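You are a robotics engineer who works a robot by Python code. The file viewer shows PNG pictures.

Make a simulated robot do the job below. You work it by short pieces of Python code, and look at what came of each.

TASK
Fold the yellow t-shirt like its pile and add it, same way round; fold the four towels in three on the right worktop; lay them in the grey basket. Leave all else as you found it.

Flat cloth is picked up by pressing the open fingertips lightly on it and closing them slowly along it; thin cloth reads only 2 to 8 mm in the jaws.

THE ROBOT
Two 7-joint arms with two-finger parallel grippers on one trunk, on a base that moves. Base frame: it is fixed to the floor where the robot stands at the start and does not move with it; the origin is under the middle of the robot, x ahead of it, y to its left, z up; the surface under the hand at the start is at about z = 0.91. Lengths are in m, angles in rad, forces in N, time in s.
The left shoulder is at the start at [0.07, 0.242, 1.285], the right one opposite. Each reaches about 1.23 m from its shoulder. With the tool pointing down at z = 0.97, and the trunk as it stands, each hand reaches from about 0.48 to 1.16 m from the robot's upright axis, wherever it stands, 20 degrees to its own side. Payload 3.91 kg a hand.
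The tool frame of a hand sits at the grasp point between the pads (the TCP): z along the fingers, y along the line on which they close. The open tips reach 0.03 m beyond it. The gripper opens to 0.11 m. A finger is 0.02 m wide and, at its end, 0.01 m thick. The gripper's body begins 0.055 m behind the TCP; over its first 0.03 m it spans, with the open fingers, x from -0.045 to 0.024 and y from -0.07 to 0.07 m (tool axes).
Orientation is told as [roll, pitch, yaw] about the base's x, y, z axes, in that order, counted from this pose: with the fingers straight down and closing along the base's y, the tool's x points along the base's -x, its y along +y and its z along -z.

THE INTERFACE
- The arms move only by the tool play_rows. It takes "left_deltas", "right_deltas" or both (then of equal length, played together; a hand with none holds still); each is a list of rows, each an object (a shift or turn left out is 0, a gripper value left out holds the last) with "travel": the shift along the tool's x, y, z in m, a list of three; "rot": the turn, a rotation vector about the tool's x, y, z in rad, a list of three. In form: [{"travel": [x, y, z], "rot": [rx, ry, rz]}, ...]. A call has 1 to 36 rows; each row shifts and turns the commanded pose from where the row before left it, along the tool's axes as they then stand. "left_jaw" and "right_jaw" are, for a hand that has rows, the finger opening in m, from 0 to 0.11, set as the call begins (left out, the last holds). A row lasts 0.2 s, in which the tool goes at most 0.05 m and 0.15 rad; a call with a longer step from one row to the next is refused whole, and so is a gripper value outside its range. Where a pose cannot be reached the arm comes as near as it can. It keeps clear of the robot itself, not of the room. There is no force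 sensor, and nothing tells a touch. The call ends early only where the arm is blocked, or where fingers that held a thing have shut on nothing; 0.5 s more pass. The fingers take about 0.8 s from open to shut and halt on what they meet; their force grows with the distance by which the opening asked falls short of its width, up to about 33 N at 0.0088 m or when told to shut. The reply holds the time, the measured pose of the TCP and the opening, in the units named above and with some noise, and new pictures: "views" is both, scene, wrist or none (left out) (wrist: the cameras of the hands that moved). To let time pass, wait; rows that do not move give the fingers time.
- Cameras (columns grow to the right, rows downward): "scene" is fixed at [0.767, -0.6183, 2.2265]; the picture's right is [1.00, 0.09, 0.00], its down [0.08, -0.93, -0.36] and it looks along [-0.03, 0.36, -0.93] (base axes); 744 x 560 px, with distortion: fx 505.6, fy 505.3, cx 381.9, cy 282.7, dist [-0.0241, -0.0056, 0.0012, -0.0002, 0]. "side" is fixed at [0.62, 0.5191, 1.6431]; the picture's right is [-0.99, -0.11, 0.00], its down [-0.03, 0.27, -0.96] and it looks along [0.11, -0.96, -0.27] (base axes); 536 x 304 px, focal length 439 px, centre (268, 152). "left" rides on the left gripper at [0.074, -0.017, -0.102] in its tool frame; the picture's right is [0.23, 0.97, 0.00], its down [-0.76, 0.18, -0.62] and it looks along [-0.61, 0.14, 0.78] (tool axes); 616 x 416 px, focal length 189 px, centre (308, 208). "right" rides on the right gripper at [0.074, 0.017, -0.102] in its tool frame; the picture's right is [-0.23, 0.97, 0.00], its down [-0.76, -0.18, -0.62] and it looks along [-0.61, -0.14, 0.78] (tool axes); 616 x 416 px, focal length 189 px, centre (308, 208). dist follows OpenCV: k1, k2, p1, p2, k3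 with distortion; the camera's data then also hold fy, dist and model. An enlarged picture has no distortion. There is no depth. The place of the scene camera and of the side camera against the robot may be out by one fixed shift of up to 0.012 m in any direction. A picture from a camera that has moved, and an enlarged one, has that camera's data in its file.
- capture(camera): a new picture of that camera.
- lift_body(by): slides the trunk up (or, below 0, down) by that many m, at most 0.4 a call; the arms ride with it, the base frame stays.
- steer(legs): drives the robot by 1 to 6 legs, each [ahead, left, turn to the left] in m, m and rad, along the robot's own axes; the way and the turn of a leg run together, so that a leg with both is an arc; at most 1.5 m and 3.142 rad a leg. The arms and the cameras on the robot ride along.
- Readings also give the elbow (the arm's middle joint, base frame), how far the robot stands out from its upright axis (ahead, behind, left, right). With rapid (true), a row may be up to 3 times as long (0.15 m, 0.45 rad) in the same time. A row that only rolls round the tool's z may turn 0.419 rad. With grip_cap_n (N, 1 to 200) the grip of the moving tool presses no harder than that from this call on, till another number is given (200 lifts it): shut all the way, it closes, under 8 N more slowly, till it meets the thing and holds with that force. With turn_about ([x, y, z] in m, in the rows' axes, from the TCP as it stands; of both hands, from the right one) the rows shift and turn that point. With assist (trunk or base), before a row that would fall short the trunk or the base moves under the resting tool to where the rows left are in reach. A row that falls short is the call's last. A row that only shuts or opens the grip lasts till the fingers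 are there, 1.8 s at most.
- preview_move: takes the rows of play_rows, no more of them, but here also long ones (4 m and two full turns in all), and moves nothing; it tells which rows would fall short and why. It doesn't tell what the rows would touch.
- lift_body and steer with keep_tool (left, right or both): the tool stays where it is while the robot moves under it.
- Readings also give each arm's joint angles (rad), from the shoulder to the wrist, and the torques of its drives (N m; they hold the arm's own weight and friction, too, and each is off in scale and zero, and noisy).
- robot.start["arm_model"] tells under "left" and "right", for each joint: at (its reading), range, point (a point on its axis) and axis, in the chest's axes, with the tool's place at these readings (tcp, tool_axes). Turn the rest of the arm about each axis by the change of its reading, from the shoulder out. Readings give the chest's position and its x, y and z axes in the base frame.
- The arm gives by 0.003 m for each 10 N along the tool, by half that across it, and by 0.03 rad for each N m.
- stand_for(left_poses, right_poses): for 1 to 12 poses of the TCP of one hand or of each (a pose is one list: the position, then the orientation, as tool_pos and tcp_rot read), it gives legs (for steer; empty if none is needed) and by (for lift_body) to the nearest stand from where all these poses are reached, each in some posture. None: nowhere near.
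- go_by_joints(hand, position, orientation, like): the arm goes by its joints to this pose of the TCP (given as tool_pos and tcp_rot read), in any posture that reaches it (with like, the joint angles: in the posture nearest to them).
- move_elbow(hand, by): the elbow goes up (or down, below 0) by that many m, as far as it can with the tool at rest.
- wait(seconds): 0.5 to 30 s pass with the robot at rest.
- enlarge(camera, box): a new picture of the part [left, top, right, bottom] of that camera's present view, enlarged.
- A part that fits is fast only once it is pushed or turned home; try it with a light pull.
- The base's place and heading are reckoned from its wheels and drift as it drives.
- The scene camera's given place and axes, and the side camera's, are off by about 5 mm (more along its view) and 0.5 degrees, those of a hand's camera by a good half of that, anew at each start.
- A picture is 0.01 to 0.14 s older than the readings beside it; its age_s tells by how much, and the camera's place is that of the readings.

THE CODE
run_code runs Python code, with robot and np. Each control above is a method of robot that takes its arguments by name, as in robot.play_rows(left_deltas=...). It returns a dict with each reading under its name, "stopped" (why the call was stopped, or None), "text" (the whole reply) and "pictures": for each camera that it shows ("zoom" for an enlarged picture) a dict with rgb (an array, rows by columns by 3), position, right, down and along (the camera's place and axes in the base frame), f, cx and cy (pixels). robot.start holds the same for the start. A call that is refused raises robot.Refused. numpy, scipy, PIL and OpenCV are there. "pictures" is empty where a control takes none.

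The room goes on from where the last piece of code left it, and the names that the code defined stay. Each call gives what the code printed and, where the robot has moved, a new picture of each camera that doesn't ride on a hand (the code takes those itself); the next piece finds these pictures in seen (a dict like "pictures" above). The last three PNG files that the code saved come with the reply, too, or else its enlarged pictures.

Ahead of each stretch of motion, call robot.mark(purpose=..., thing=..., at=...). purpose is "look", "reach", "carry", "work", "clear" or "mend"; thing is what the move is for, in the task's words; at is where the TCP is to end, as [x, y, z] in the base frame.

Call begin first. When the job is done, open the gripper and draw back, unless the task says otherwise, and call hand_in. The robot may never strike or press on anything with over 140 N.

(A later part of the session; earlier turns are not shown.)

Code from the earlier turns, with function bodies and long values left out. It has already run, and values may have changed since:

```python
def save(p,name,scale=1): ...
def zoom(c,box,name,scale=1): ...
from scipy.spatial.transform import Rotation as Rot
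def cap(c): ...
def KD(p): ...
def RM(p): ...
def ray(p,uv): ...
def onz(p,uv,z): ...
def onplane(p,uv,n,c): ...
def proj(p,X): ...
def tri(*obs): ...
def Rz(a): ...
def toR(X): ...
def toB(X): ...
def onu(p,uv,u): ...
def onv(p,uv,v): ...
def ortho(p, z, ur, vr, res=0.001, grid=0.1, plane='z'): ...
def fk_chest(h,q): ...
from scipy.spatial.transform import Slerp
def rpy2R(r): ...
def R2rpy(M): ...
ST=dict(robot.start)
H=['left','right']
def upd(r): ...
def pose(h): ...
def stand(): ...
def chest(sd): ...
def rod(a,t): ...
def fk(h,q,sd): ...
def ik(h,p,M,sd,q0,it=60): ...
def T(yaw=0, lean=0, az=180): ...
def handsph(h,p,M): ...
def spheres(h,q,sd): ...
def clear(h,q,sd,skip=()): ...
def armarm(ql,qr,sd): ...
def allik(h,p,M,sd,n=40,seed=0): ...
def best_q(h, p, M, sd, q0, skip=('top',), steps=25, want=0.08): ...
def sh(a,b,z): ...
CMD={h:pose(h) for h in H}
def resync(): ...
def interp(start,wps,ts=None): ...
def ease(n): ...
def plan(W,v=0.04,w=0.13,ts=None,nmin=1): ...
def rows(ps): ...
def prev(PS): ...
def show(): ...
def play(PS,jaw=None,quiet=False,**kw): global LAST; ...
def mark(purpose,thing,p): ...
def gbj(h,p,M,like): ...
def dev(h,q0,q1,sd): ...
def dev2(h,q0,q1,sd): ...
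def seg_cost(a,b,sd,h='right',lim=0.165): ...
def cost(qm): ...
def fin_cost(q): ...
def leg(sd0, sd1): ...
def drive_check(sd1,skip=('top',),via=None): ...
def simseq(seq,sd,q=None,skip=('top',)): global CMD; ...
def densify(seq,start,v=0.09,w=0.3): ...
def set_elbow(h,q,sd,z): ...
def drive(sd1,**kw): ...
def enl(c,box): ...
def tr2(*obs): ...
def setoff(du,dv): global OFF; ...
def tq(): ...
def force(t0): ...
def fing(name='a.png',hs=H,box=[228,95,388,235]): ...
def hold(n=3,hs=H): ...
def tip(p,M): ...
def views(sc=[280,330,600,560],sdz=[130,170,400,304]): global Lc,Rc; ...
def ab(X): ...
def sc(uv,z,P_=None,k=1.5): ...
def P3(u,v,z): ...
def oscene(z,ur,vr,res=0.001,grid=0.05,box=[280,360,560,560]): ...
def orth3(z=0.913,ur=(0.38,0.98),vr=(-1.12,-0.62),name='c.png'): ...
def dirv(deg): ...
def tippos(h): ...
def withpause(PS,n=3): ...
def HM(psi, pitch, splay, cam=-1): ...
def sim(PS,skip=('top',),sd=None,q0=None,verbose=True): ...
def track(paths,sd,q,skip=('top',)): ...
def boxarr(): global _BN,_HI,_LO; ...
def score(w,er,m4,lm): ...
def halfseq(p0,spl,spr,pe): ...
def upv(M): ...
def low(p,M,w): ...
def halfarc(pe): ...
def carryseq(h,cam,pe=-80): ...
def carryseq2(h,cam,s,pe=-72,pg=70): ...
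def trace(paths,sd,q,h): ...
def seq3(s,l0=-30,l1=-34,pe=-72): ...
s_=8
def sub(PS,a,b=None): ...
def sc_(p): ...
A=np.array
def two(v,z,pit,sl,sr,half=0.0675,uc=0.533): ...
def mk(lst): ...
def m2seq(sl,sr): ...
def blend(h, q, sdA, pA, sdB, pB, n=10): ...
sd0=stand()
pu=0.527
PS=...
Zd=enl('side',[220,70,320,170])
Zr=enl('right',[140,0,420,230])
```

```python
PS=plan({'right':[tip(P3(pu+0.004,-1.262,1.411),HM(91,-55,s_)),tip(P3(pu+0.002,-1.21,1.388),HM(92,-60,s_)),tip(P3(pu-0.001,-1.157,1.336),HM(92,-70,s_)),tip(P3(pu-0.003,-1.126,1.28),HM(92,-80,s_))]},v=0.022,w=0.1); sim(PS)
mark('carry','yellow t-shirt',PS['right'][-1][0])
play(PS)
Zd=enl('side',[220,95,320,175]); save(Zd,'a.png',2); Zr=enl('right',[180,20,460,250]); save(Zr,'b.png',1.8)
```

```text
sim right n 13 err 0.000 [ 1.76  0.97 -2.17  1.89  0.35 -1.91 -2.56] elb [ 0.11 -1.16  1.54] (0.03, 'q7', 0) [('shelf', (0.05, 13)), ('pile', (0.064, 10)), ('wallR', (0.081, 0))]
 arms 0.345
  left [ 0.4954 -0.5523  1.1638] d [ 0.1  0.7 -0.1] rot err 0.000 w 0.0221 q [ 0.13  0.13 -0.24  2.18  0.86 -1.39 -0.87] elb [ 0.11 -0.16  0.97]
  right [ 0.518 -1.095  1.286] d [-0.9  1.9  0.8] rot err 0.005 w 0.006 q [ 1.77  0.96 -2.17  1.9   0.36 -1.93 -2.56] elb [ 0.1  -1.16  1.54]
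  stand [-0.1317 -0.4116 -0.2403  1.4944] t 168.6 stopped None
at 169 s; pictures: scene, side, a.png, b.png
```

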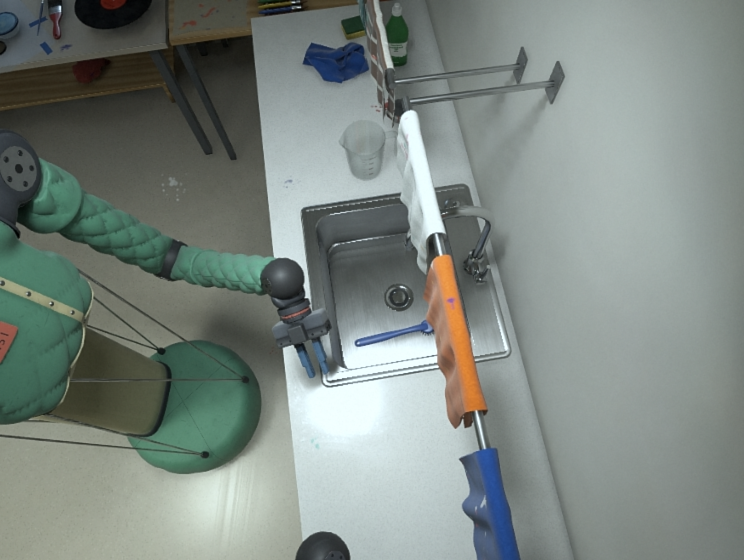

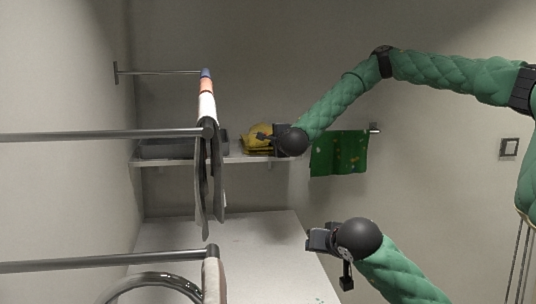

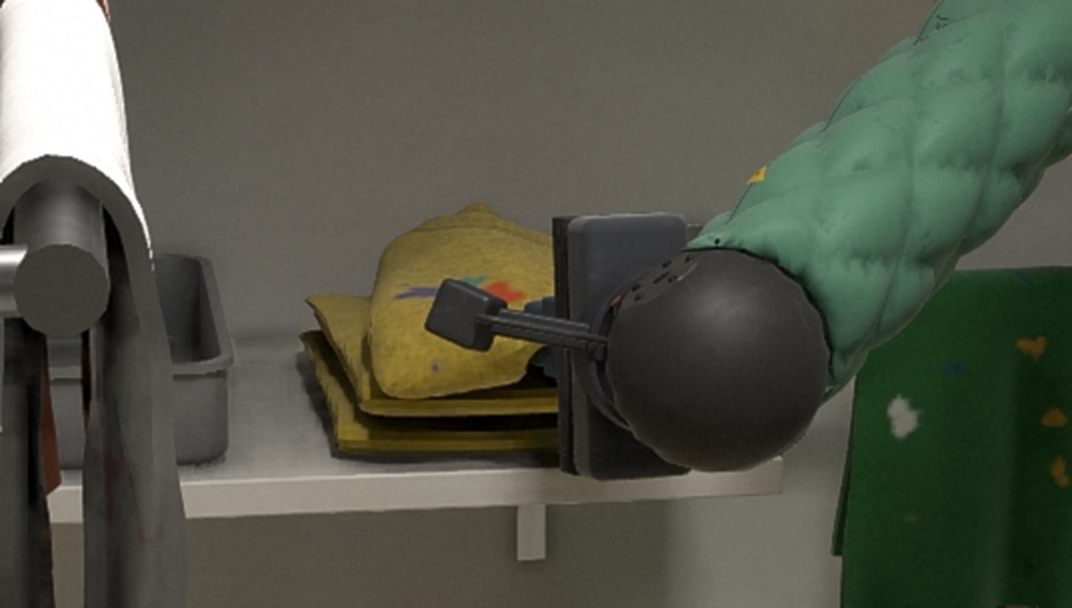

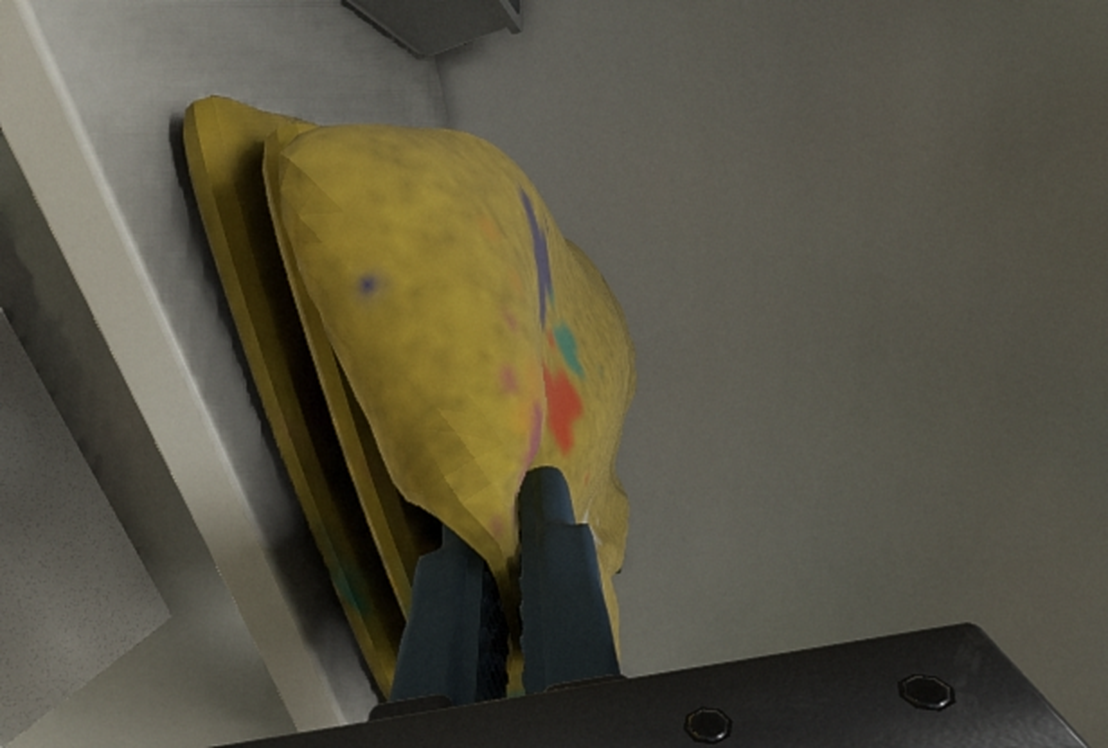

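```python
print('corner',tr2((Zr,A([283,160])/1.8),(Zd,A([385,395])/2)))
print('dot',tr2((Zr,A([368,285])/1.8),(Zd,A([436,368])/2)))
print('top shirt corner',tr2((Zr,A([265,150])/1.8),(Zd,A([362,412])/2)))
print('bottom shirt corner',tr2((Zr,A([187,115])/1.8),(Zd,A([338,447])/2)))
print('red',tr2((Zr,A([565,405])/1.8),(Zd,A([503,293])/2)))
print('peak',onv(Zd,A([480,203])/2,-1.28))
print('basket corner',tr2((Zr,A([422,55])/1.8),(Zd,A([205,335])/2)), toR(onz(Zr,A([422,55])/1.8,1.22)), toR(onz(Zr,A([440,60])/1.8,1.22)))
print('shelf edge',[toR(onz(Zr,A(uv)/1.8,1.22)).round(3) for uv in [(20,10),(200,400),(340,720)]])
```

```text
corner (array([ 0.5947, -1.1014,  1.2597]), [0.0048, 0.0048])
dot (array([ 0.5733, -1.0914,  1.2733]), [0.0048, 0.0048])
top shirt corner (array([ 0.6027, -1.1251,  1.2449]), [0.004, 0.004])
bottom shirt corner (array([ 0.6137, -1.1318,  1.2267]), [0.0041, 0.0041])
red (array([ 0.5266, -1.2133,  1.2787]), [0.0051, 0.0051])
peak [ 0.5258 -1.28    1.3058]
basket corner (array([ 0.6631, -1.3185,  1.2308]), [0.002, 0.002]) [ 0.6713 -1.349   1.22  ] [ 0.6752 -1.3791  1.22  ]
shelf edge [array([ 0.63 , -1.111,  1.22 ]), array([ 0.565, -1.113,  1.22 ]), array([ 0.473, -1.112,  1.22 ])]
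at 169 s; pictures: none, as the robot has not moved
```

```python
setoff(0.004,-0.004); boxarr()
Mr0=CMD['right'][1]
PSa=plan({'right':[tip(P3(pu-0.003,-1.115,1.279),Mr0)]},v=0.008)
keep=dict(CMD); CMD['right']=PSa['right'][-1]
MR=HM(-87,76,-22,-1); ML=HM(-87,76,-12,1)
Mh=Slerp([0,1],Rot.from_matrix([Mr0,MR@Rz(np.pi)]))
def rolled(s,a): return Mh(s).as_matrix()@Rz(a)
for sg in [1,-1]:
    W={'right':[tip(P3(0.522,-1.06,1.284),Mr0),tip(P3(0.505,-1.035,1.285),rolled(0.3,sg*1.0)),tip(P3(0.48,-1.03,1.28),rolled(0.65,sg*2.1)),tip(P3(0.462,-1.04,1.275),MR)],
       'left':[tip(P3(0.515,-0.60,1.16),HM(-5,20,57,1)),tip(P3(0.54,-0.64,1.19),HM(-30,38,42,1)),tip(P3(0.56,-0.68,1.21),HM(-55,55,22,1)),tip(P3(0.575,-0.72,1.22),HM(-70,66,5,1))]}
    PSb=plan(W,v=0.035,w=0.148); print(sg); q=sim(PSb)
    if sg==1: PS1=PSb; q1=q
    else: PS2=PSb; q2=q
CMD.update(keep)
```

```text
1
 sim right n 25 err 0.000 [ 1.48  1.13 -1.83  2.19  0.1  -1.89  0.45] elb [ 0.03 -1.19  1.46] (0.02, 'q6', 8) [('shelf', (0.076, 0)), ('pile', (0.095, 0)), ('blue', (0.1, 0))]
 sim left n 25 err 0.000 [ 0.48  0.18 -0.56  1.95  0.81 -1.11 -1.8 ] elb [ 0.29 -0.18  1.03] (0.34, 'q4', 0) [('top*', (0.095, 16)), ('orange', (0.095, 25)), ('white', (0.115, 17))]
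 arms 0.175
-1
 sim right n 24 err 0.573 [ 1.9  -0.   -2.49  2.5   1.75 -1.98 -2.87] elb [ 0.4  -0.76  1.64] (0.01, 'q4', 24) [('shelf', (0.076, 0)), ('pile', (0.095, 0)), ('blue', (0.1, 0))]
 sim left n 24 err 0.000 [ 0.48  0.18 -0.56  1.95  0.81 -1.11 -1.8 ] elb [ 0.29 -0.18  1.03] (0.34, 'q4', 0) [('top*', (0.095, 16)), ('orange', (0.095, 24)), ('white', (0.115, 16))]
 arms 0.083
at 169 s; pictures: none, as the robot has not moved
```

```python
end={h:PS1[h][-1] for h in H}
for su,sv,hd in [(-0.1317,-0.4116,-48),(-0.1317,-0.4116,-55),(-0.09,-0.42,-52)]:
    sd=np.array([su,sv,np.radians(hd),sd0[3]]); q=dict(q1); worst=(9,)
    for s in np.linspace(0,1,9)[1:]:
        sdi=sd0+(sd-sd0)*s
        w,er,m4,lm,q=track([end],sdi,q); worst=min(worst,w)
    print(hd,'turn',worst,er,lm,{h:q[h].round(2) for h in H},[fk(h,q[h],sd)[2][3].round(2) for h in H])
    st=two(-1.045,1.275,76,-12,-22,0.06,0.522)
    sq=[('pre',{'left':[st['left']]})]+[(n,{h:[(p+P3(-0.011,0,0)+P3(-0.007 if h=='left' else 0.007,0,0),M) for p,M in W_[h]] for h in H}) for n,W_ in m2seq(-12,-22)]
    w,er,m4,lm,q=track(densify(sq,end),sd,q); print('   ',w,er,m4,lm,{h:q[h].round(2) for h in H})
```

```text
-48 turn (0.068, 'l top 0') 0.0 (0.24, 'l q4 0') {'left': array([ 0.01,  0.6 ,  0.07,  2.27,  0.84, -1.02, -1.61]), 'right': array([ 1.48,  0.37, -1.78,  1.86,  0.11, -1.74,  0.35])} [array([ 0.36, -0.13,  1.05]), array([-0.03, -1.12,  1.43])]
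    (0.045, 'r shelf 11') 0.0 1.16 (0.27, 'l q2 8') {'left': array([ 0.6 ,  0.24, -0.36,  1.75,  0.46, -0.91, -1.6 ]), 'right': array([ 1.49,  0.42, -1.76,  1.83,  0.15, -1.66,  0.33])}
-55 turn (0.069, 'l top 0') 0.0 (0.2, 'l q4 0') {'left': array([-0.16,  0.63,  0.27,  2.32,  0.87, -0.99, -1.6 ]), 'right': array([ 1.47,  0.23, -1.78,  1.78,  0.11, -1.69,  0.33])} [array([ 0.36, -0.12,  1.06]), array([-0.05, -1.1 ,  1.43])]
    (0.045, 'r shelf 11') 0.0 1.27 (0.23, 'l q4 0') {'left': array([ 0.53,  0.36, -0.27,  1.83,  0.46, -0.92, -1.54]), 'right': array([ 1.49,  0.27, -1.76,  1.76,  0.15, -1.61,  0.32])}
-52 turn (0.06, 'l top 0') 0.0 (0.13, 'l q4 0') {'left': array([-0.13,  0.6 ,  0.17,  2.38,  0.79, -1.02, -1.56]), 'right': array([ 1.47,  0.35, -1.79,  1.92,  0.09, -1.76,  0.35])} [array([ 0.38, -0.12,  1.05]), array([-0.03, -1.13,  1.43])]
    (0.045, 'r shelf 11') 0.0 1.32 (0.17, 'l q4 0') {'left': array([ 0.53,  0.29, -0.33,  1.88,  0.39, -0.95, -1.53]), 'right': array([ 1.49,  0.39, -1.76,  1.89,  0.13, -1.68,  0.33])}
at 169 s; pictures: none, as the robot has not moved
```

```python
mark('mend','yellow t-shirt',PSa['right'][-1][0])
play(PSa,quiet=True)
mark('mend','yellow t-shirt',PS1['right'][-1][0])
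ok=play(withpause(PS1,2),jaw={'right':0.04,'left':0.05})
Zd=enl('side',[220,95,320,175]); save(Zd,'a.png',2)
if ok:
    sd1=np.array([sd0[0],sd0[1],np.radians(-48),sd0[3]])
    r=drive(sd1,keep_tool='both'); print(r['text'][:300])
views(sc=[240,330,560,560],sdz=[200,90,360,200])
```

```text
left [ 0.5681 -0.6927  1.2326] d [-0.   0.7  0.4] rot err 0.005 w 0.0499 q [ 0.48  0.19 -0.55  1.96  0.83 -1.11 -1.81] elb [ 0.28 -0.18  1.03]
  right [ 0.4481 -1.0121  1.2829] d [-1.3  1.5  1.2] rot err 0.003 w 0.04 q [ 1.36  1.13 -1.69  2.2   0.05 -1.92  0.39] elb [ 0.01 -1.19  1.44]
  stand [-0.1316 -0.4116 -0.2403  1.494 ] t 176.4 stopped None
  left [ 0.5707 -0.6858  1.2331] d [0. 0. 0.] rot err 0.000 w 0.0499 q [ 0.01  0.58  0.09  2.27  0.85 -1.03 -1.63] elb [ 0.34 -0.13  1.04]
  right [ 0.4541 -1.0054  1.2833] d [0. 0. 0.] rot err 0.000 w 0.04 q [ 1.4   0.38 -1.7   1.86  0.05 -1.76  0.27] elb [-0.04 -1.11  1.4 ]
  stand [-0.1298 -0.4108 -0.8313  1.4941] t 182.1 stopped None
time: 182.1
left_tool_pos: [0.7233, -0.5223, 1.2331]
left_tcp_rot: [1.159, -0.04, -2.611]
left_grip_width: 0.0499
left_joint angles: [0.009, 0.581, 0.091, 2.274, 0.846, -1.035, -1.628]
left_joint torques: [28.49, 28.86, 12.87, 14.46, -0.49, 0.56, 0.41]
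left_elbow: [0.364, -0.038, 1.045]
right_tool_p
at 182 s; pictures: scene, side, a.png, b.png
```

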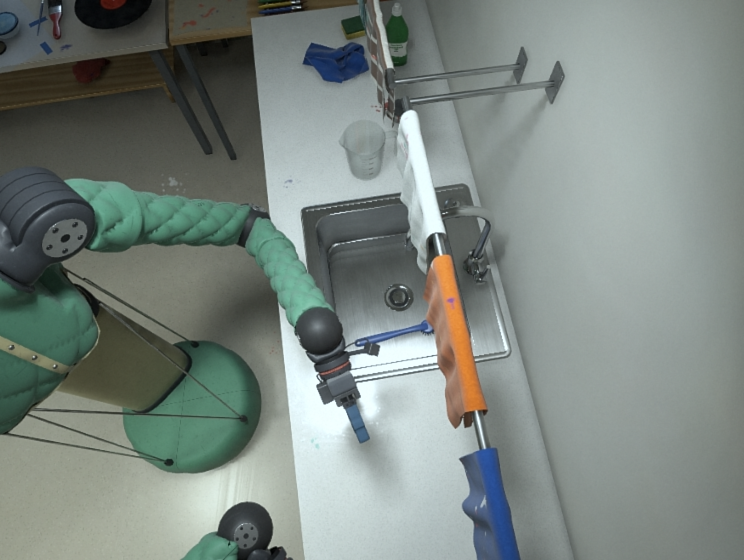

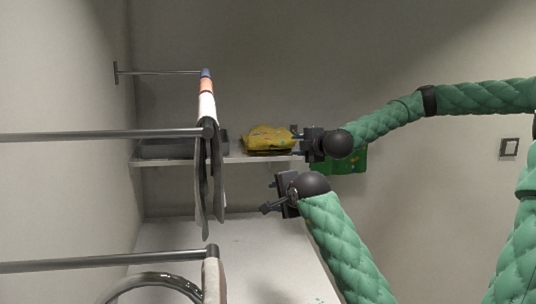

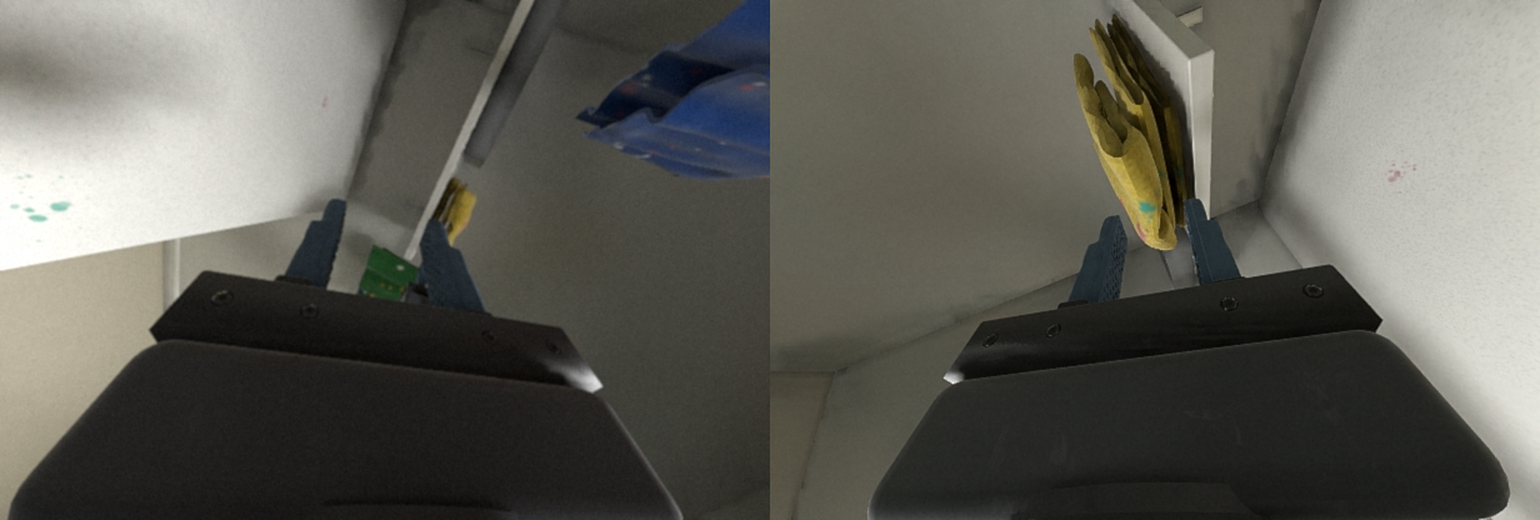

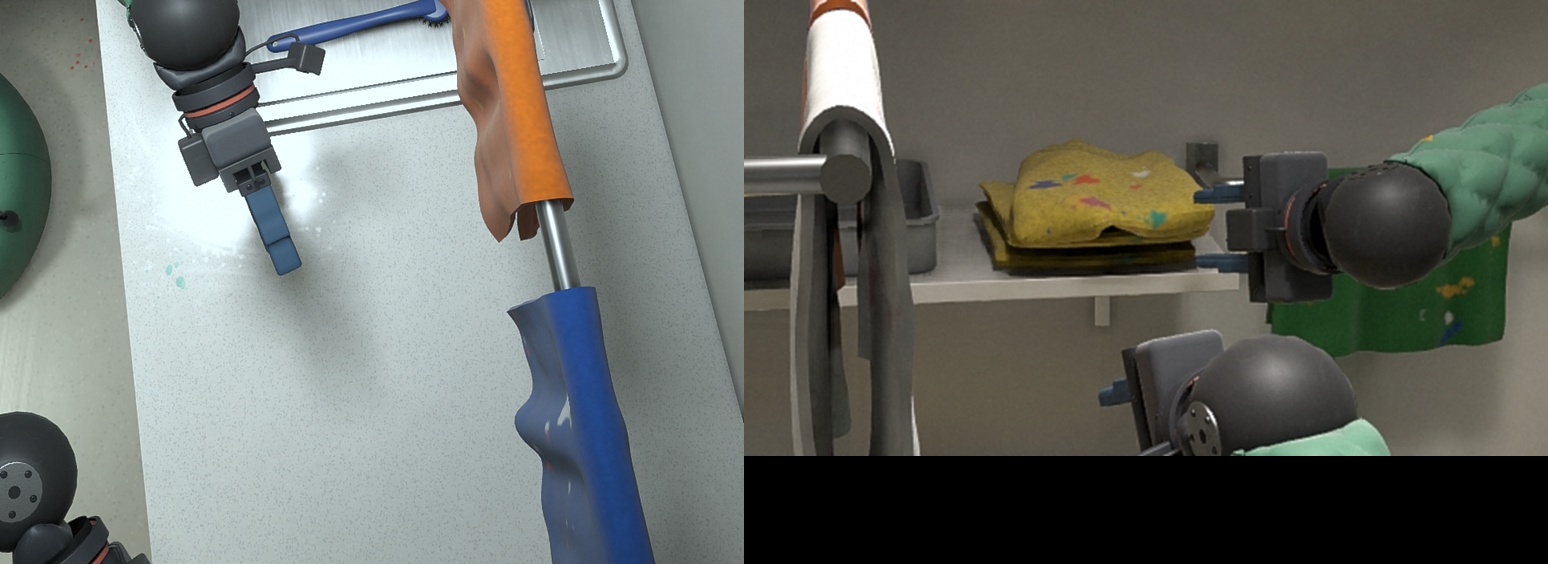

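```python
Zd=enl('side',[230,110,310,165]); save(Zd,'a.png',2); Zr=enl('right',[220,0,380,220]); save(Zr,'b.png',2); ZB1=enl('left',[440,0,616,170]); save(ZB1,'c.png',1.6)
```

```text
at 182 s; pictures: a.png, b.png, c.png
```

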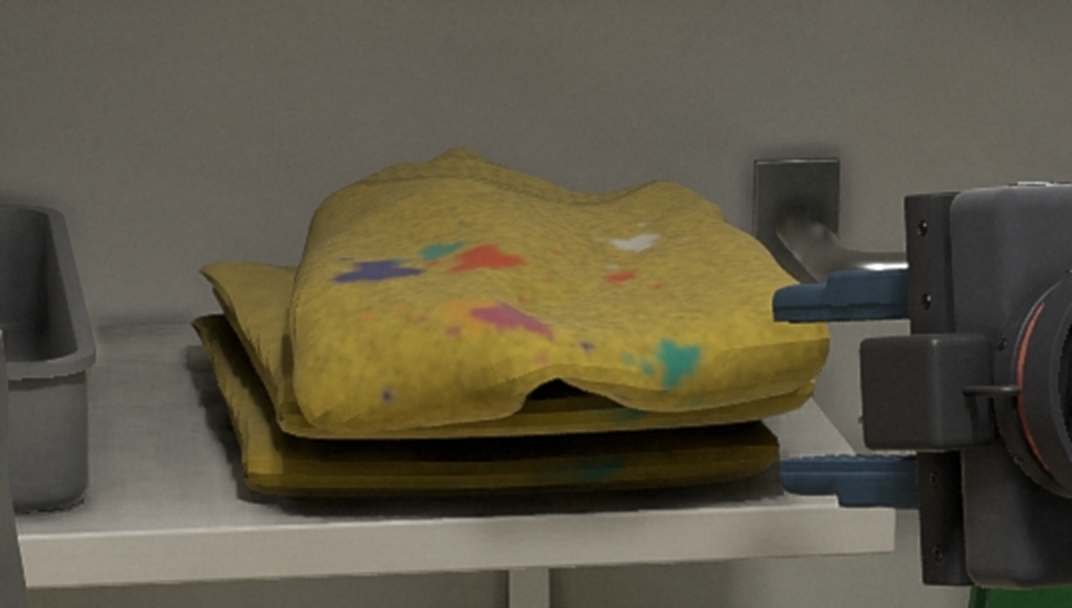

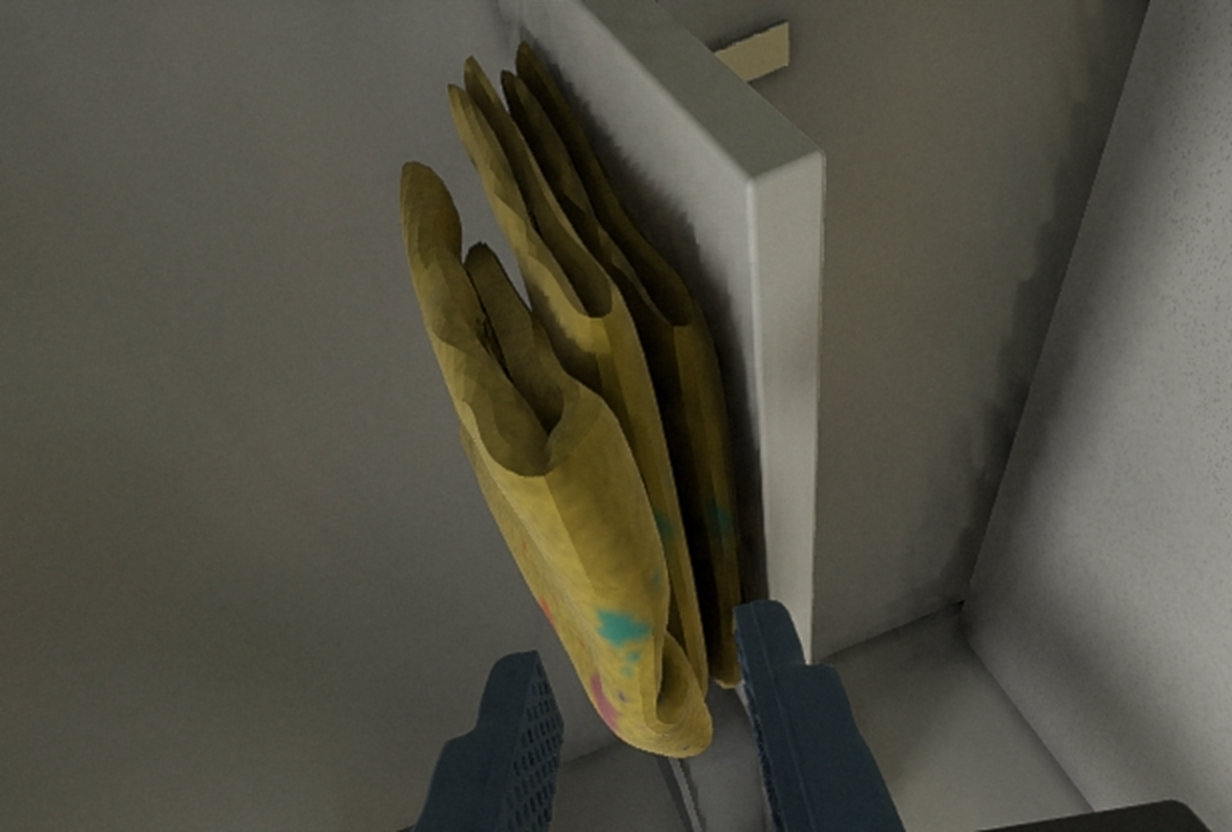

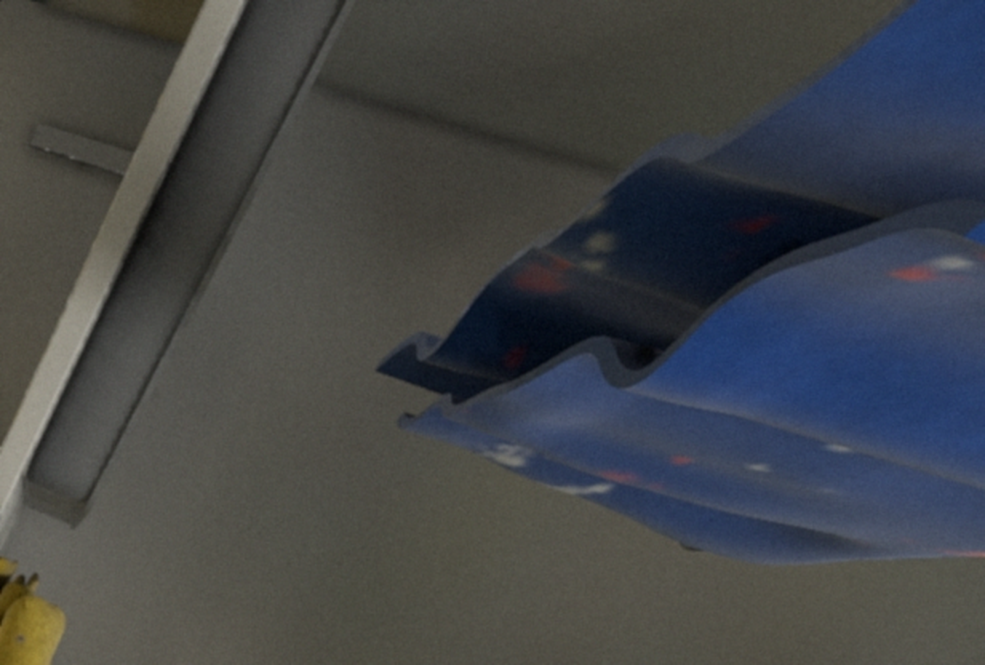

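```python
def padpts(h):
    p,M=pose(h); w=ST[h+'_grip_width']; t=p+0.03*M[:,2]
    return {(sx,sy):t+sx*0.01*M[:,0]+sy*w/2*M[:,1] for sx in(-1,1) for sy in(-1,1)}
for k,X in padpts('right').items(): print(k,X.round(3),(proj(Zd,toB(X))[0]*2).round(0),(proj(Zr,toB(X))[0]*2).round(0))
for nm,a,b in [('teal',(622,628),(677,360)),('pink',(605,700),(510,318)),('-u corner nose',(548,475),(829,342)),('-u corner low',(580,385),(815,380)),('+u corner',(705,745),(315,420)),('top shirt -u',(600,318),(812,398)),('shelf corner',(752,180),(893,510))]:
    print(nm,tr2((Zr,A(a)/2),(Zd,A(b)/2)))
print('shelf corner onz',toR(onz(Zr,A([752,180])/2,1.22)),toR(onz(Zr,A([762,560])/2,1.22)))
```

```text
(-1, -1) [ 0.476 -1.032  1.297] [723. 321.] [572. 738.]
(-1, 1) [ 0.476 -1.023  1.258] [730. 455.] [751. 703.]
(1, -1) [ 0.458 -1.041  1.295] [777. 318.] [543. 659.]
(1, 1) [ 0.458 -1.031  1.256] [784. 451.] [737. 618.]
teal (array([ 0.4849, -1.0628,  1.2769]), [0.0004, 0.0004])
pink (array([ 0.534 , -1.079 ,  1.2883]), [0.0, 0.0])
-u corner nose (array([ 0.4374, -1.0649,  1.2805]), [0.0003, 0.0003])
-u corner low (array([ 0.4371, -1.0854,  1.2653]), [0.0017, 0.0017])
+u corner (array([ 0.5938, -1.0826,  1.2582]), [0.001, 0.001])
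top shirt -u (array([ 0.4349, -1.1007,  1.2554]), [0.0016, 0.0016])
shelf corner (array([ 0.4128, -1.0834,  1.2246]), [0.0034, 0.0034])
shelf corner onz [ 0.4229 -1.104   1.22  ] [ 0.5374 -1.1109  1.22  ]
at 182 s; pictures: none, as the robot has not moved
```

```python
for nm,a in [('nose',(548,475)),('low',(580,385)),('top',(470,425)),('top shirt nose',(600,318)),('bottom shirt nose',(675,325))]:
    print(nm,[onu(Zr,A(a)/2,u_).round(3) for u_ in(0.44,0.446,0.452)])
st=two(-1.045,1.275,76,-12,-22,0.06,0.525)
PS=plan({'left':[tip(P3(0.585,-0.90,1.265),HM(-82,74,-6,1)),tip(P3(0.585,-1.04,1.272),HM(-87,76,-12,1))]},v=0.04); sim(PS); prev(PS)
mark('mend','yellow t-shirt',PS['left'][-1][0])
play(PS)
Zl=enl('left',[230,0,410,220]); save(Zl,'a.png',2); Zr2=enl('right',[220,60,400,240]); save(Zr2,'b.png',2); ZB2=cap('left'); save(ZB2,'c.png',1.6)
```

```text
nose [array([ 0.44 , -1.068,  1.28 ]), array([ 0.446, -1.076,  1.28 ]), array([ 0.452, -1.084,  1.28 ])]
low [array([ 0.44 , -1.091,  1.266]), array([ 0.446, -1.1  ,  1.265]), array([ 0.452, -1.109,  1.264])]
top [array([ 0.44 , -1.092,  1.291]), array([ 0.446, -1.102,  1.292]), array([ 0.452, -1.111,  1.292])]
top shirt nose [array([ 0.44 , -1.11 ,  1.255]), array([ 0.446, -1.12 ,  1.254]), array([ 0.452, -1.131,  1.252])]
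bottom shirt nose [array([ 0.44 , -1.097,  1.242]), array([ 0.446, -1.107,  1.239]), array([ 0.452, -1.116,  1.237])]
 sim left n 10 err 0.000 [ 0.51  0.23 -0.29  1.82  0.49 -0.89 -1.67] elb [ 0.38 -0.44  1.05] (0.24, 'q4', 0) [('top*', (0.06, 5)), ('blue', (0.065, 7)), ('orange', (0.067, 5))]
 arms 0.024
 preview: every row is in reach
  left [ 0.5754 -1.0135  1.2785] d [-1.9 -1.7 -0.6] rot err 0.005 w 0.0499 q [ 0.51  0.23 -0.29  1.83  0.5  -0.9  -1.68] elb [ 0.37 -0.44  1.05]
  right [ 0.4536 -1.0062  1.2832] d [-0.5 -0.8 -0.1] rot err 0.000 w 0.04 q [ 1.41  0.38 -1.7   1.87  0.04 -1.76  0.27] elb [-0.04 -1.11  1.41]
  stand [-0.1298 -0.4108 -0.8313  1.4943] t 185.1 stopped None
at 185 s; pictures: scene, side, a.png, b.png, c.png
```

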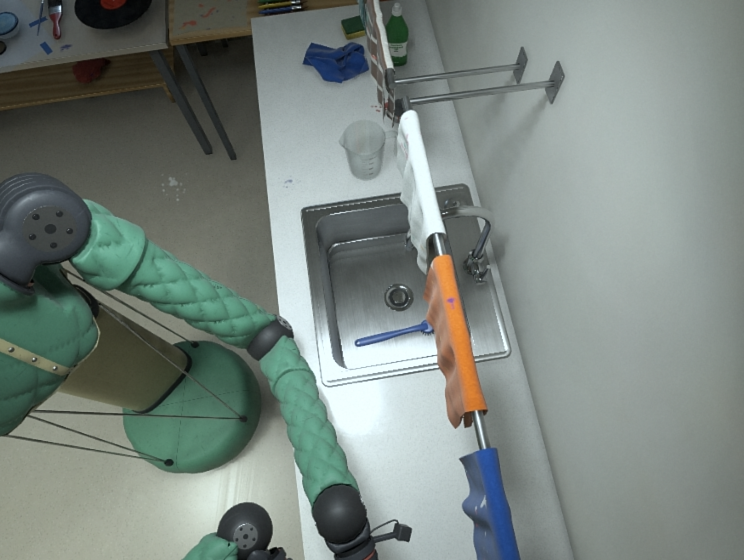

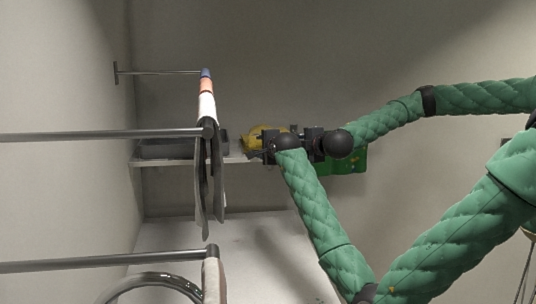

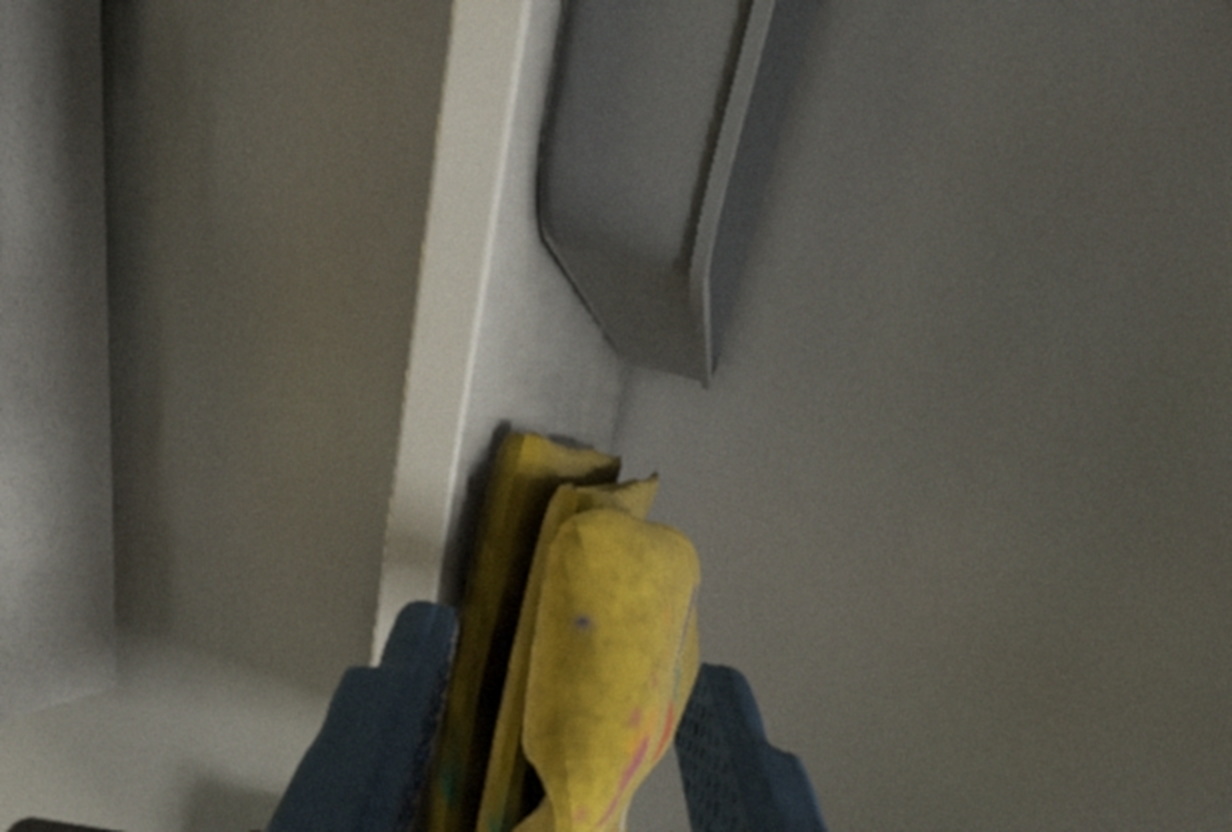

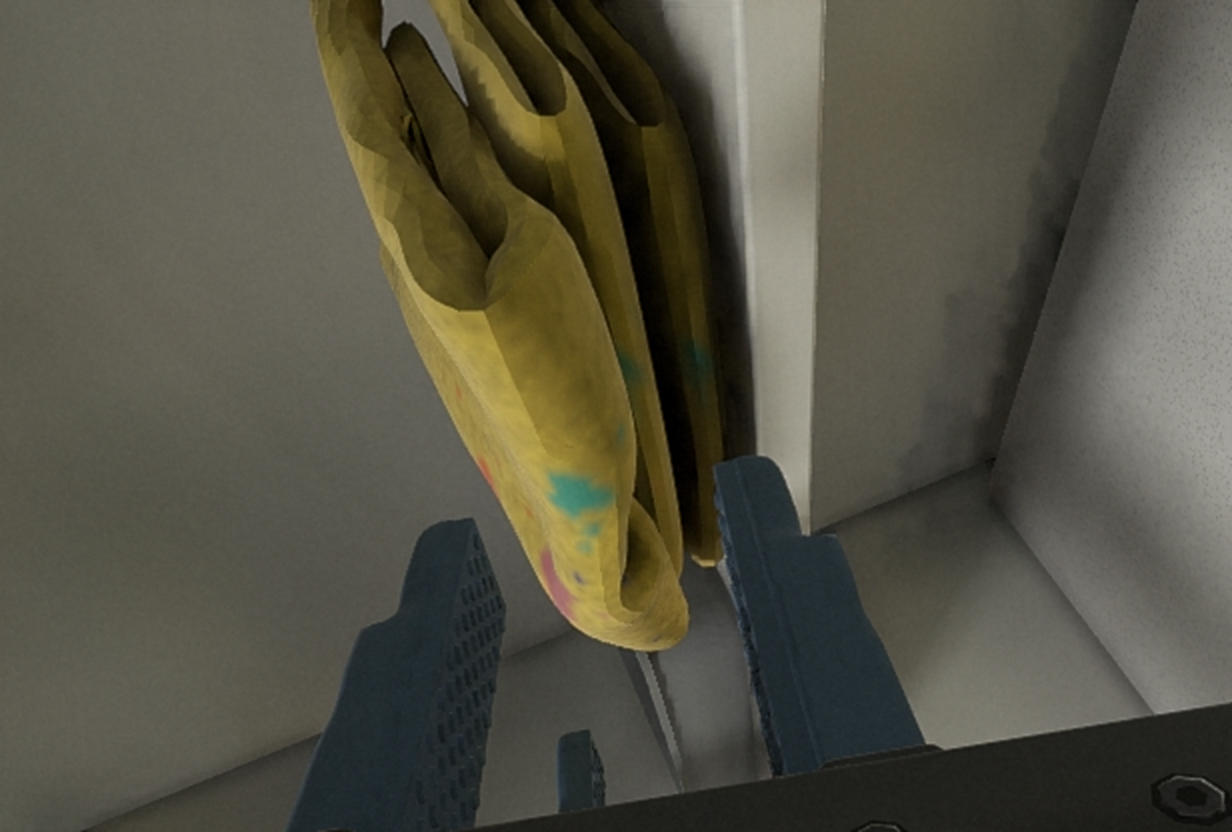

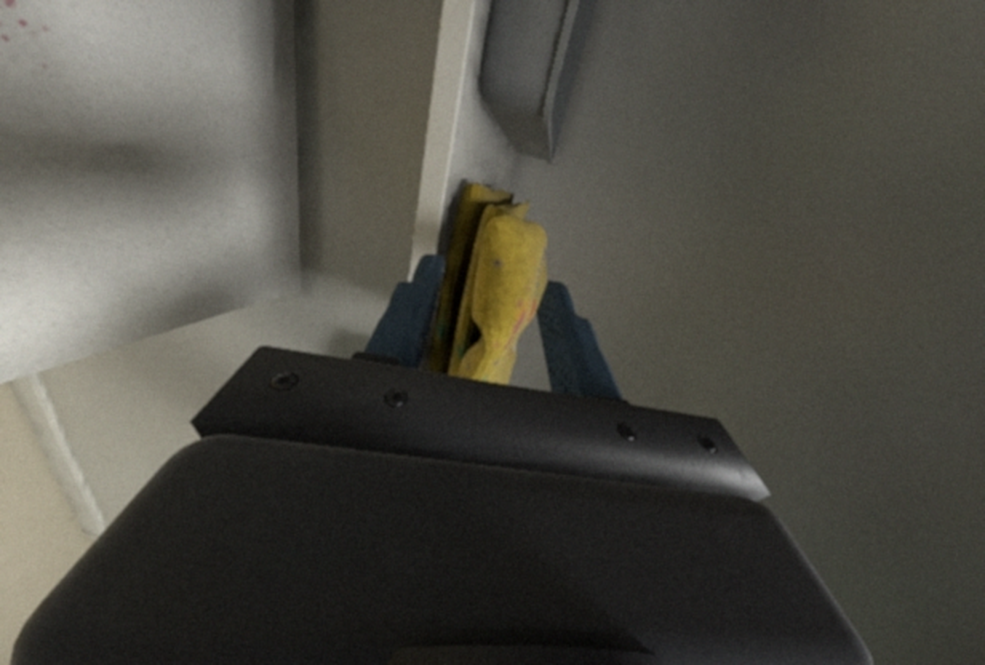

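```python
for nm,a,b in [('pink',(632,770),(556,585)),('teal bottom',(448,780),(700,360)),('teal top',(492,828),(627,367)),('dot',(583,622),(657,640)),('+u corner',(560,530),(688,618)),('bottom +u corner',(520,436),(708,562)),('notch',(548,795),(622,600))]:
    print(nm,tr2((Zl,A(a)/2),(Zr2,A(b)/2)))
print('left shelf edge',[toR(onz(Zl,A(uv)/2,1.22)).round(3) for uv in [(525,10),(480,330),(440,590)]])
print('top shirt edge',[toR(onz(Zl,A(uv)/2,1.25)).round(3) for uv in [(562,487),(530,600),(488,790)]])
print('right: top shirt edge',[toR(onz(Zr2,A(uv)/2,1.252)).round(3) for uv in [(548,114),(610,290),(668,520)]])
print('right: nose',[toR(onz(Zr2,A(uv)/2,1.277)).round(3) for uv in [(485,310),(545,460),(620,610)]])
print('left: nose',[toR(onz(Zl,A(uv)/2,1.262)).round(3) for uv in [(575,520),(555,620),(555,740)]])
print('basket',[toR(onz(Zl,A(uv)/2,1.22)).round(3) for uv in [(565,20),(542,225),(618,355)]])
```

```text
pink (array([ 0.5482, -1.0883,  1.2883]), [0.0013, 0.0013])
teal bottom (array([ 0.5163, -1.1146,  1.2292]), [0.0023, 0.0023])
teal top (array([ 0.5052, -1.111 ,  1.249 ]), [0.0027, 0.0027])
dot (array([ 0.5866, -1.0806,  1.2656]), [0.0015, 0.0015])
+u corner (array([ 0.6062, -1.0949,  1.2516]), [0.0014, 0.0014])
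bottom +u corner (array([ 0.6269, -1.1254,  1.2306]), [0.004, 0.004])
notch (array([ 0.5411, -1.0704,  1.2708]), [0.0036, 0.0036])
left shelf edge [array([ 0.706, -1.09 ,  1.22 ]), array([ 0.647, -1.093,  1.22 ]), array([ 0.582, -1.095,  1.22 ])]
top shirt edge [array([ 0.617, -1.086,  1.25 ]), array([ 0.589, -1.076,  1.25 ]), array([ 0.536, -1.074,  1.25 ])]
right: top shirt edge [array([ 0.454, -1.135,  1.252]), array([ 0.48 , -1.11 ,  1.252]), array([ 0.554, -1.099,  1.252])]
right: nose [array([ 0.57 , -1.233,  1.277]), array([ 0.616, -1.194,  1.277]), array([ 0.514, -1.052,  1.277])]
left: nose [array([ 0.612, -1.046,  1.262]), array([ 0.591, -1.05 ,  1.262]), array([ 0.547, -1.098,  1.262])]
basket [array([ 0.718, -1.119,  1.22 ]), array([ 0.68 , -1.131,  1.22 ]), array([ 0.68 , -1.306,  1.22 ])]
at 185 s; pictures: none, as the robot has not moved
```

```python
gL=P3(0.587,-1.102,1.265); gR=P3(0.469,-1.108,1.275)
MLg=HM(-87,80,-4,1); MRg=HM(-87,80,-31,-1)
PS=plan({'left':[tip(P3(0.586,-1.065,1.268),HM(-87,79,-7,1)),tip(gL,MLg)],'right':[tip(P3(0.461,-1.07,1.276),HM(-87,79,-28,-1)),tip(gR,MRg)]},v=0.016,w=0.08); sim(PS)
mark('mend','yellow t-shirt',PS['right'][-1][0])
play(PS,jaw={'right':0.05,'left':0.05})
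fing('a.png',box=[228,70,408,240])
```

```text
sim left n 7 err 0.000 [ 0.6   0.23 -0.35  1.64  0.73 -0.74 -1.83] elb [ 0.41 -0.47  1.07] (0.63, 'q2', 0) [('blue', (0.063, 7)), ('top*', (0.077, 0)), ('shelf', (0.088, 7))]
 sim right n 7 err 0.000 [ 1.43  0.5  -1.75  1.83 -0.06 -1.47  0.28] elb [-0.09 -1.14  1.42] (0.25, 'q6', 0) [('shelf', (0.067, 7)), ('pile', (0.091, 7)), ('wallR', (0.149, 7))]
 arms 0.026
  left [ 0.5805 -1.0749  1.2705] d [-2.9 -2.3  0.3] rot err 0.002 w 0.0499 q [ 0.6   0.23 -0.35  1.66  0.73 -0.74 -1.83] elb [ 0.4  -0.46  1.08]
  right [ 0.4499 -1.0865  1.2792] d [-2.3 -3.  -0.3] rot err 0.004 w 0.0499 q [ 1.43  0.5  -1.74  1.84 -0.06 -1.48  0.27] elb [-0.1  -1.14  1.42]
  stand [-0.1298 -0.4108 -0.8313  1.494 ] t 187.7 stopped None
at 188 s; pictures: scene, side, a.png
```

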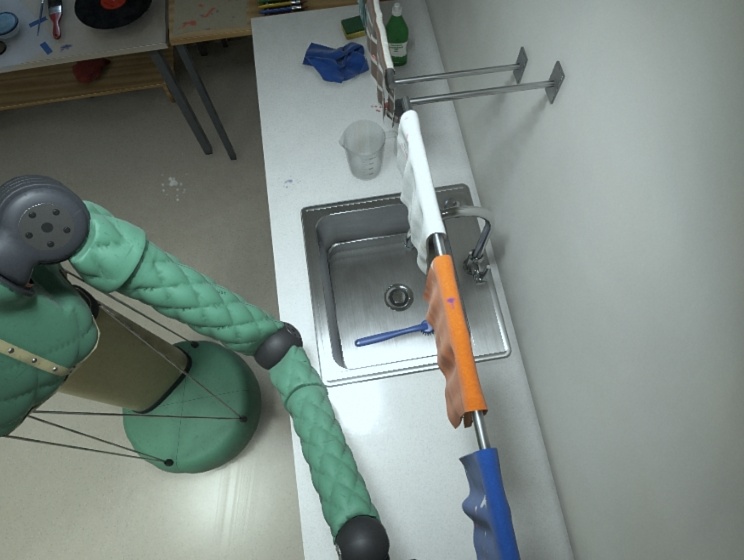

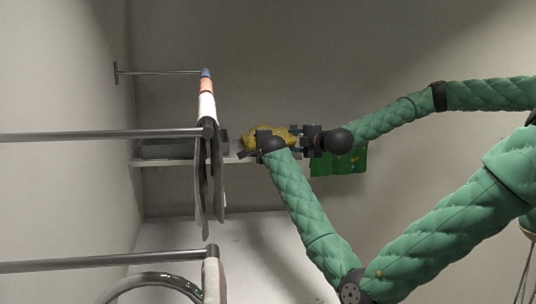

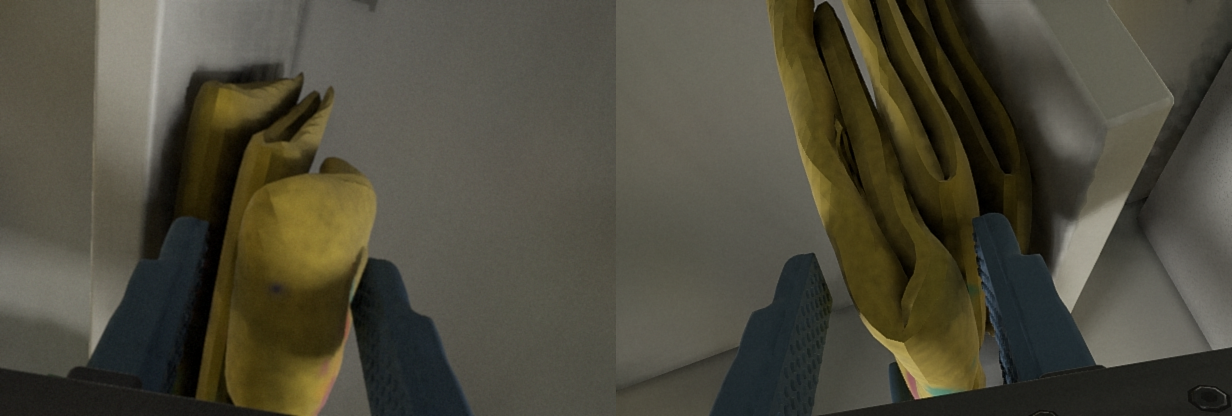

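```python
Zl3=enl('left',[228,70,408,240]); Zr3=enl('right',[228,70,408,240])
print('L dot',tr2((Zl,A([583,622])/2),(Zl3,A([275,289]))),'top shirt corner',tr2((Zl,A([566,486])/2),(Zl3,A([263,140]))),'bottom',tr2((Zl,A([522,435])/2),(Zl3,A([216,84]))))
print('R nose',tr2((Zr2,A([485,310])/2),(Zr3,A([288,340]))),'top shirt corner',tr2((Zr2,A([548,114])/2),(Zr3,A([329,180]))),'teal top',tr2((Zr2,A([627,367])/2),(Zr3,A([357,289]))),'teal',tr2((Zr2,A([580,494])/2),(Zr3,A([335,392]))))
print('R shelf corner',tr2((Zr,A([752,180])/2),(Zr3,A([492,122]))))
for h in H: print(h,{k:X.round(3) for k,X in padpts(h).items()})
```

```text
L dot (array([ 0.5873, -1.0763,  1.2644]), [0.0002, 0.0002]) top shirt corner (array([ 0.6171, -1.1145,  1.2462]), [0.0008, 0.0008]) bottom (array([ 0.6276, -1.1318,  1.2253]), [0.0, 0.0])
R nose (array([ 0.4514, -1.0829,  1.2803]), [0.0002, 0.0002]) top shirt corner (array([ 0.4467, -1.1229,  1.254 ]), [0.0001, 0.0001]) teal top (array([ 0.5055, -1.1118,  1.2515]), [0.0001, 0.0001]) teal (array([ 0.499 , -1.0744,  1.2744]), [0.0012, 0.0012])
R shelf corner (array([ 0.4238, -1.1058,  1.2194]), [0.0001, 0.0001])
left {(-1, -1): array([ 0.574, -1.101,  1.241]), (-1, 1): array([ 0.574, -1.11 ,  1.29 ]), (1, -1): array([ 0.594, -1.099,  1.241]), (1, 1): array([ 0.594, -1.107,  1.29 ])}
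right {(-1, -1): array([ 0.475, -1.11 ,  1.3  ]), (-1, 1): array([ 0.475, -1.101,  1.251]), (1, -1): array([ 0.459, -1.121,  1.298]), (1, 1): array([ 0.458, -1.112,  1.249])}
at 188 s; pictures: 368_zoom.png, 369_zoom.png
```

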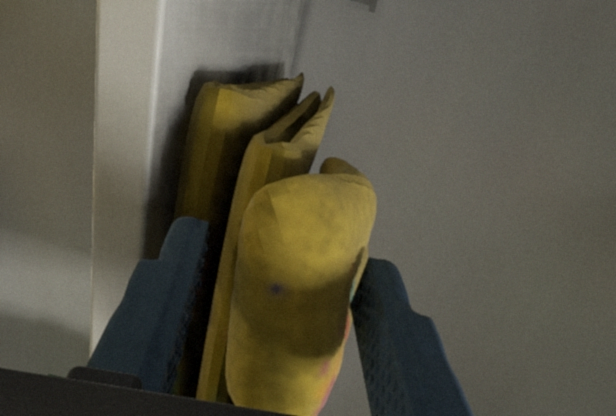

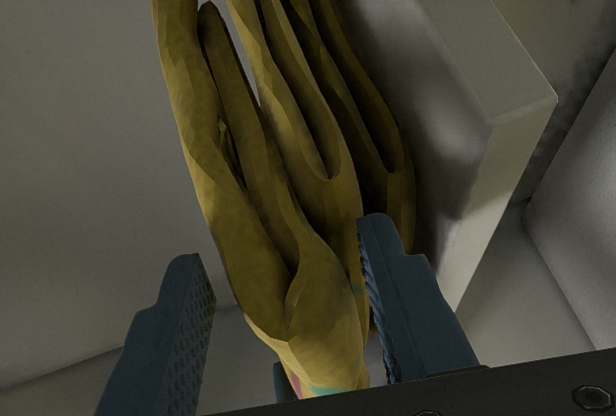

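```python
gL=P3(0.589,-1.103,1.265); gR=P3(0.474,-1.108,1.274)
PS=plan({'left':[tip(gL,MLg)],'right':[tip(gR,MRg)]},v=0.01)
mark('mend','yellow t-shirt',PS['right'][-1][0])
play({h:PS[h]+[PS[h][-1]]*7 for h in H},jaw=0.0,grip_cap_n=25)
def tw(uc,v,z,pit,sl,sr,half,psi=-88,dz=0.0,dv=0.0):
    e=dirv(psi+90)
    return {'left':tip(P3(uc,v+dv,z-dz)+half*e,HM(psi,pit,sl,1)),'right':tip(P3(uc,v-dv,z+dz)-half*e,HM(psi,pit,sr,-1))}
W=mk([tw(0.529,-1.12,1.335,64,-11,-28,0.0605,dz=0.002),tw(0.526,-1.17,1.41,42,-17,-24,0.063),tw(0.528,-1.235,1.462,26,-19,-22,0.0645)])
PS=plan(W,v=0.025,w=0.09); sim(PS); prev(PS)
fing('a.png',box=[228,70,408,240])
```

```text
left [ 0.5831 -1.076   1.2714] d [-2.2 -2.3  1.2] rot err 0.006 w 0.0079 q [ 0.6   0.23 -0.35  1.65  0.73 -0.74 -1.83] elb [ 0.4  -0.46  1.08]
  right [ 0.4552 -1.086   1.2774] d [-2.  -2.5 -1.1] rot err 0.004 w 0.007 q [ 1.42  0.49 -1.74  1.82 -0.06 -1.48  0.28] elb [-0.1  -1.14  1.42]
  stand [-0.1298 -0.4108 -0.8313  1.4941] t 190.1 stopped None
 sim left n 14 err 0.000 [ 1.34 -0.02 -0.6   1.    0.42 -1.67 -1.68] elb [ 0.44 -0.72  1.4 ] (0.33, 'q6', 14) [('blue', (0.035, 3)), ('rail', (0.075, 8)), ('brk', (0.085, 9))]
 sim right n 14 err 0.000 [ 1.57  0.52 -1.27  1.44  1.09 -1.47 -0.09] elb [-0.1  -1.15  1.5 ] (0.53, 'q6', 3) [('shelf', (0.067, 0)), ('pile', (0.089, 0)), ('wallR', (0.09, 14))]
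 arms 0.023
 preview: every row is in reach
at 190 s; pictures: scene, side, a.png
```

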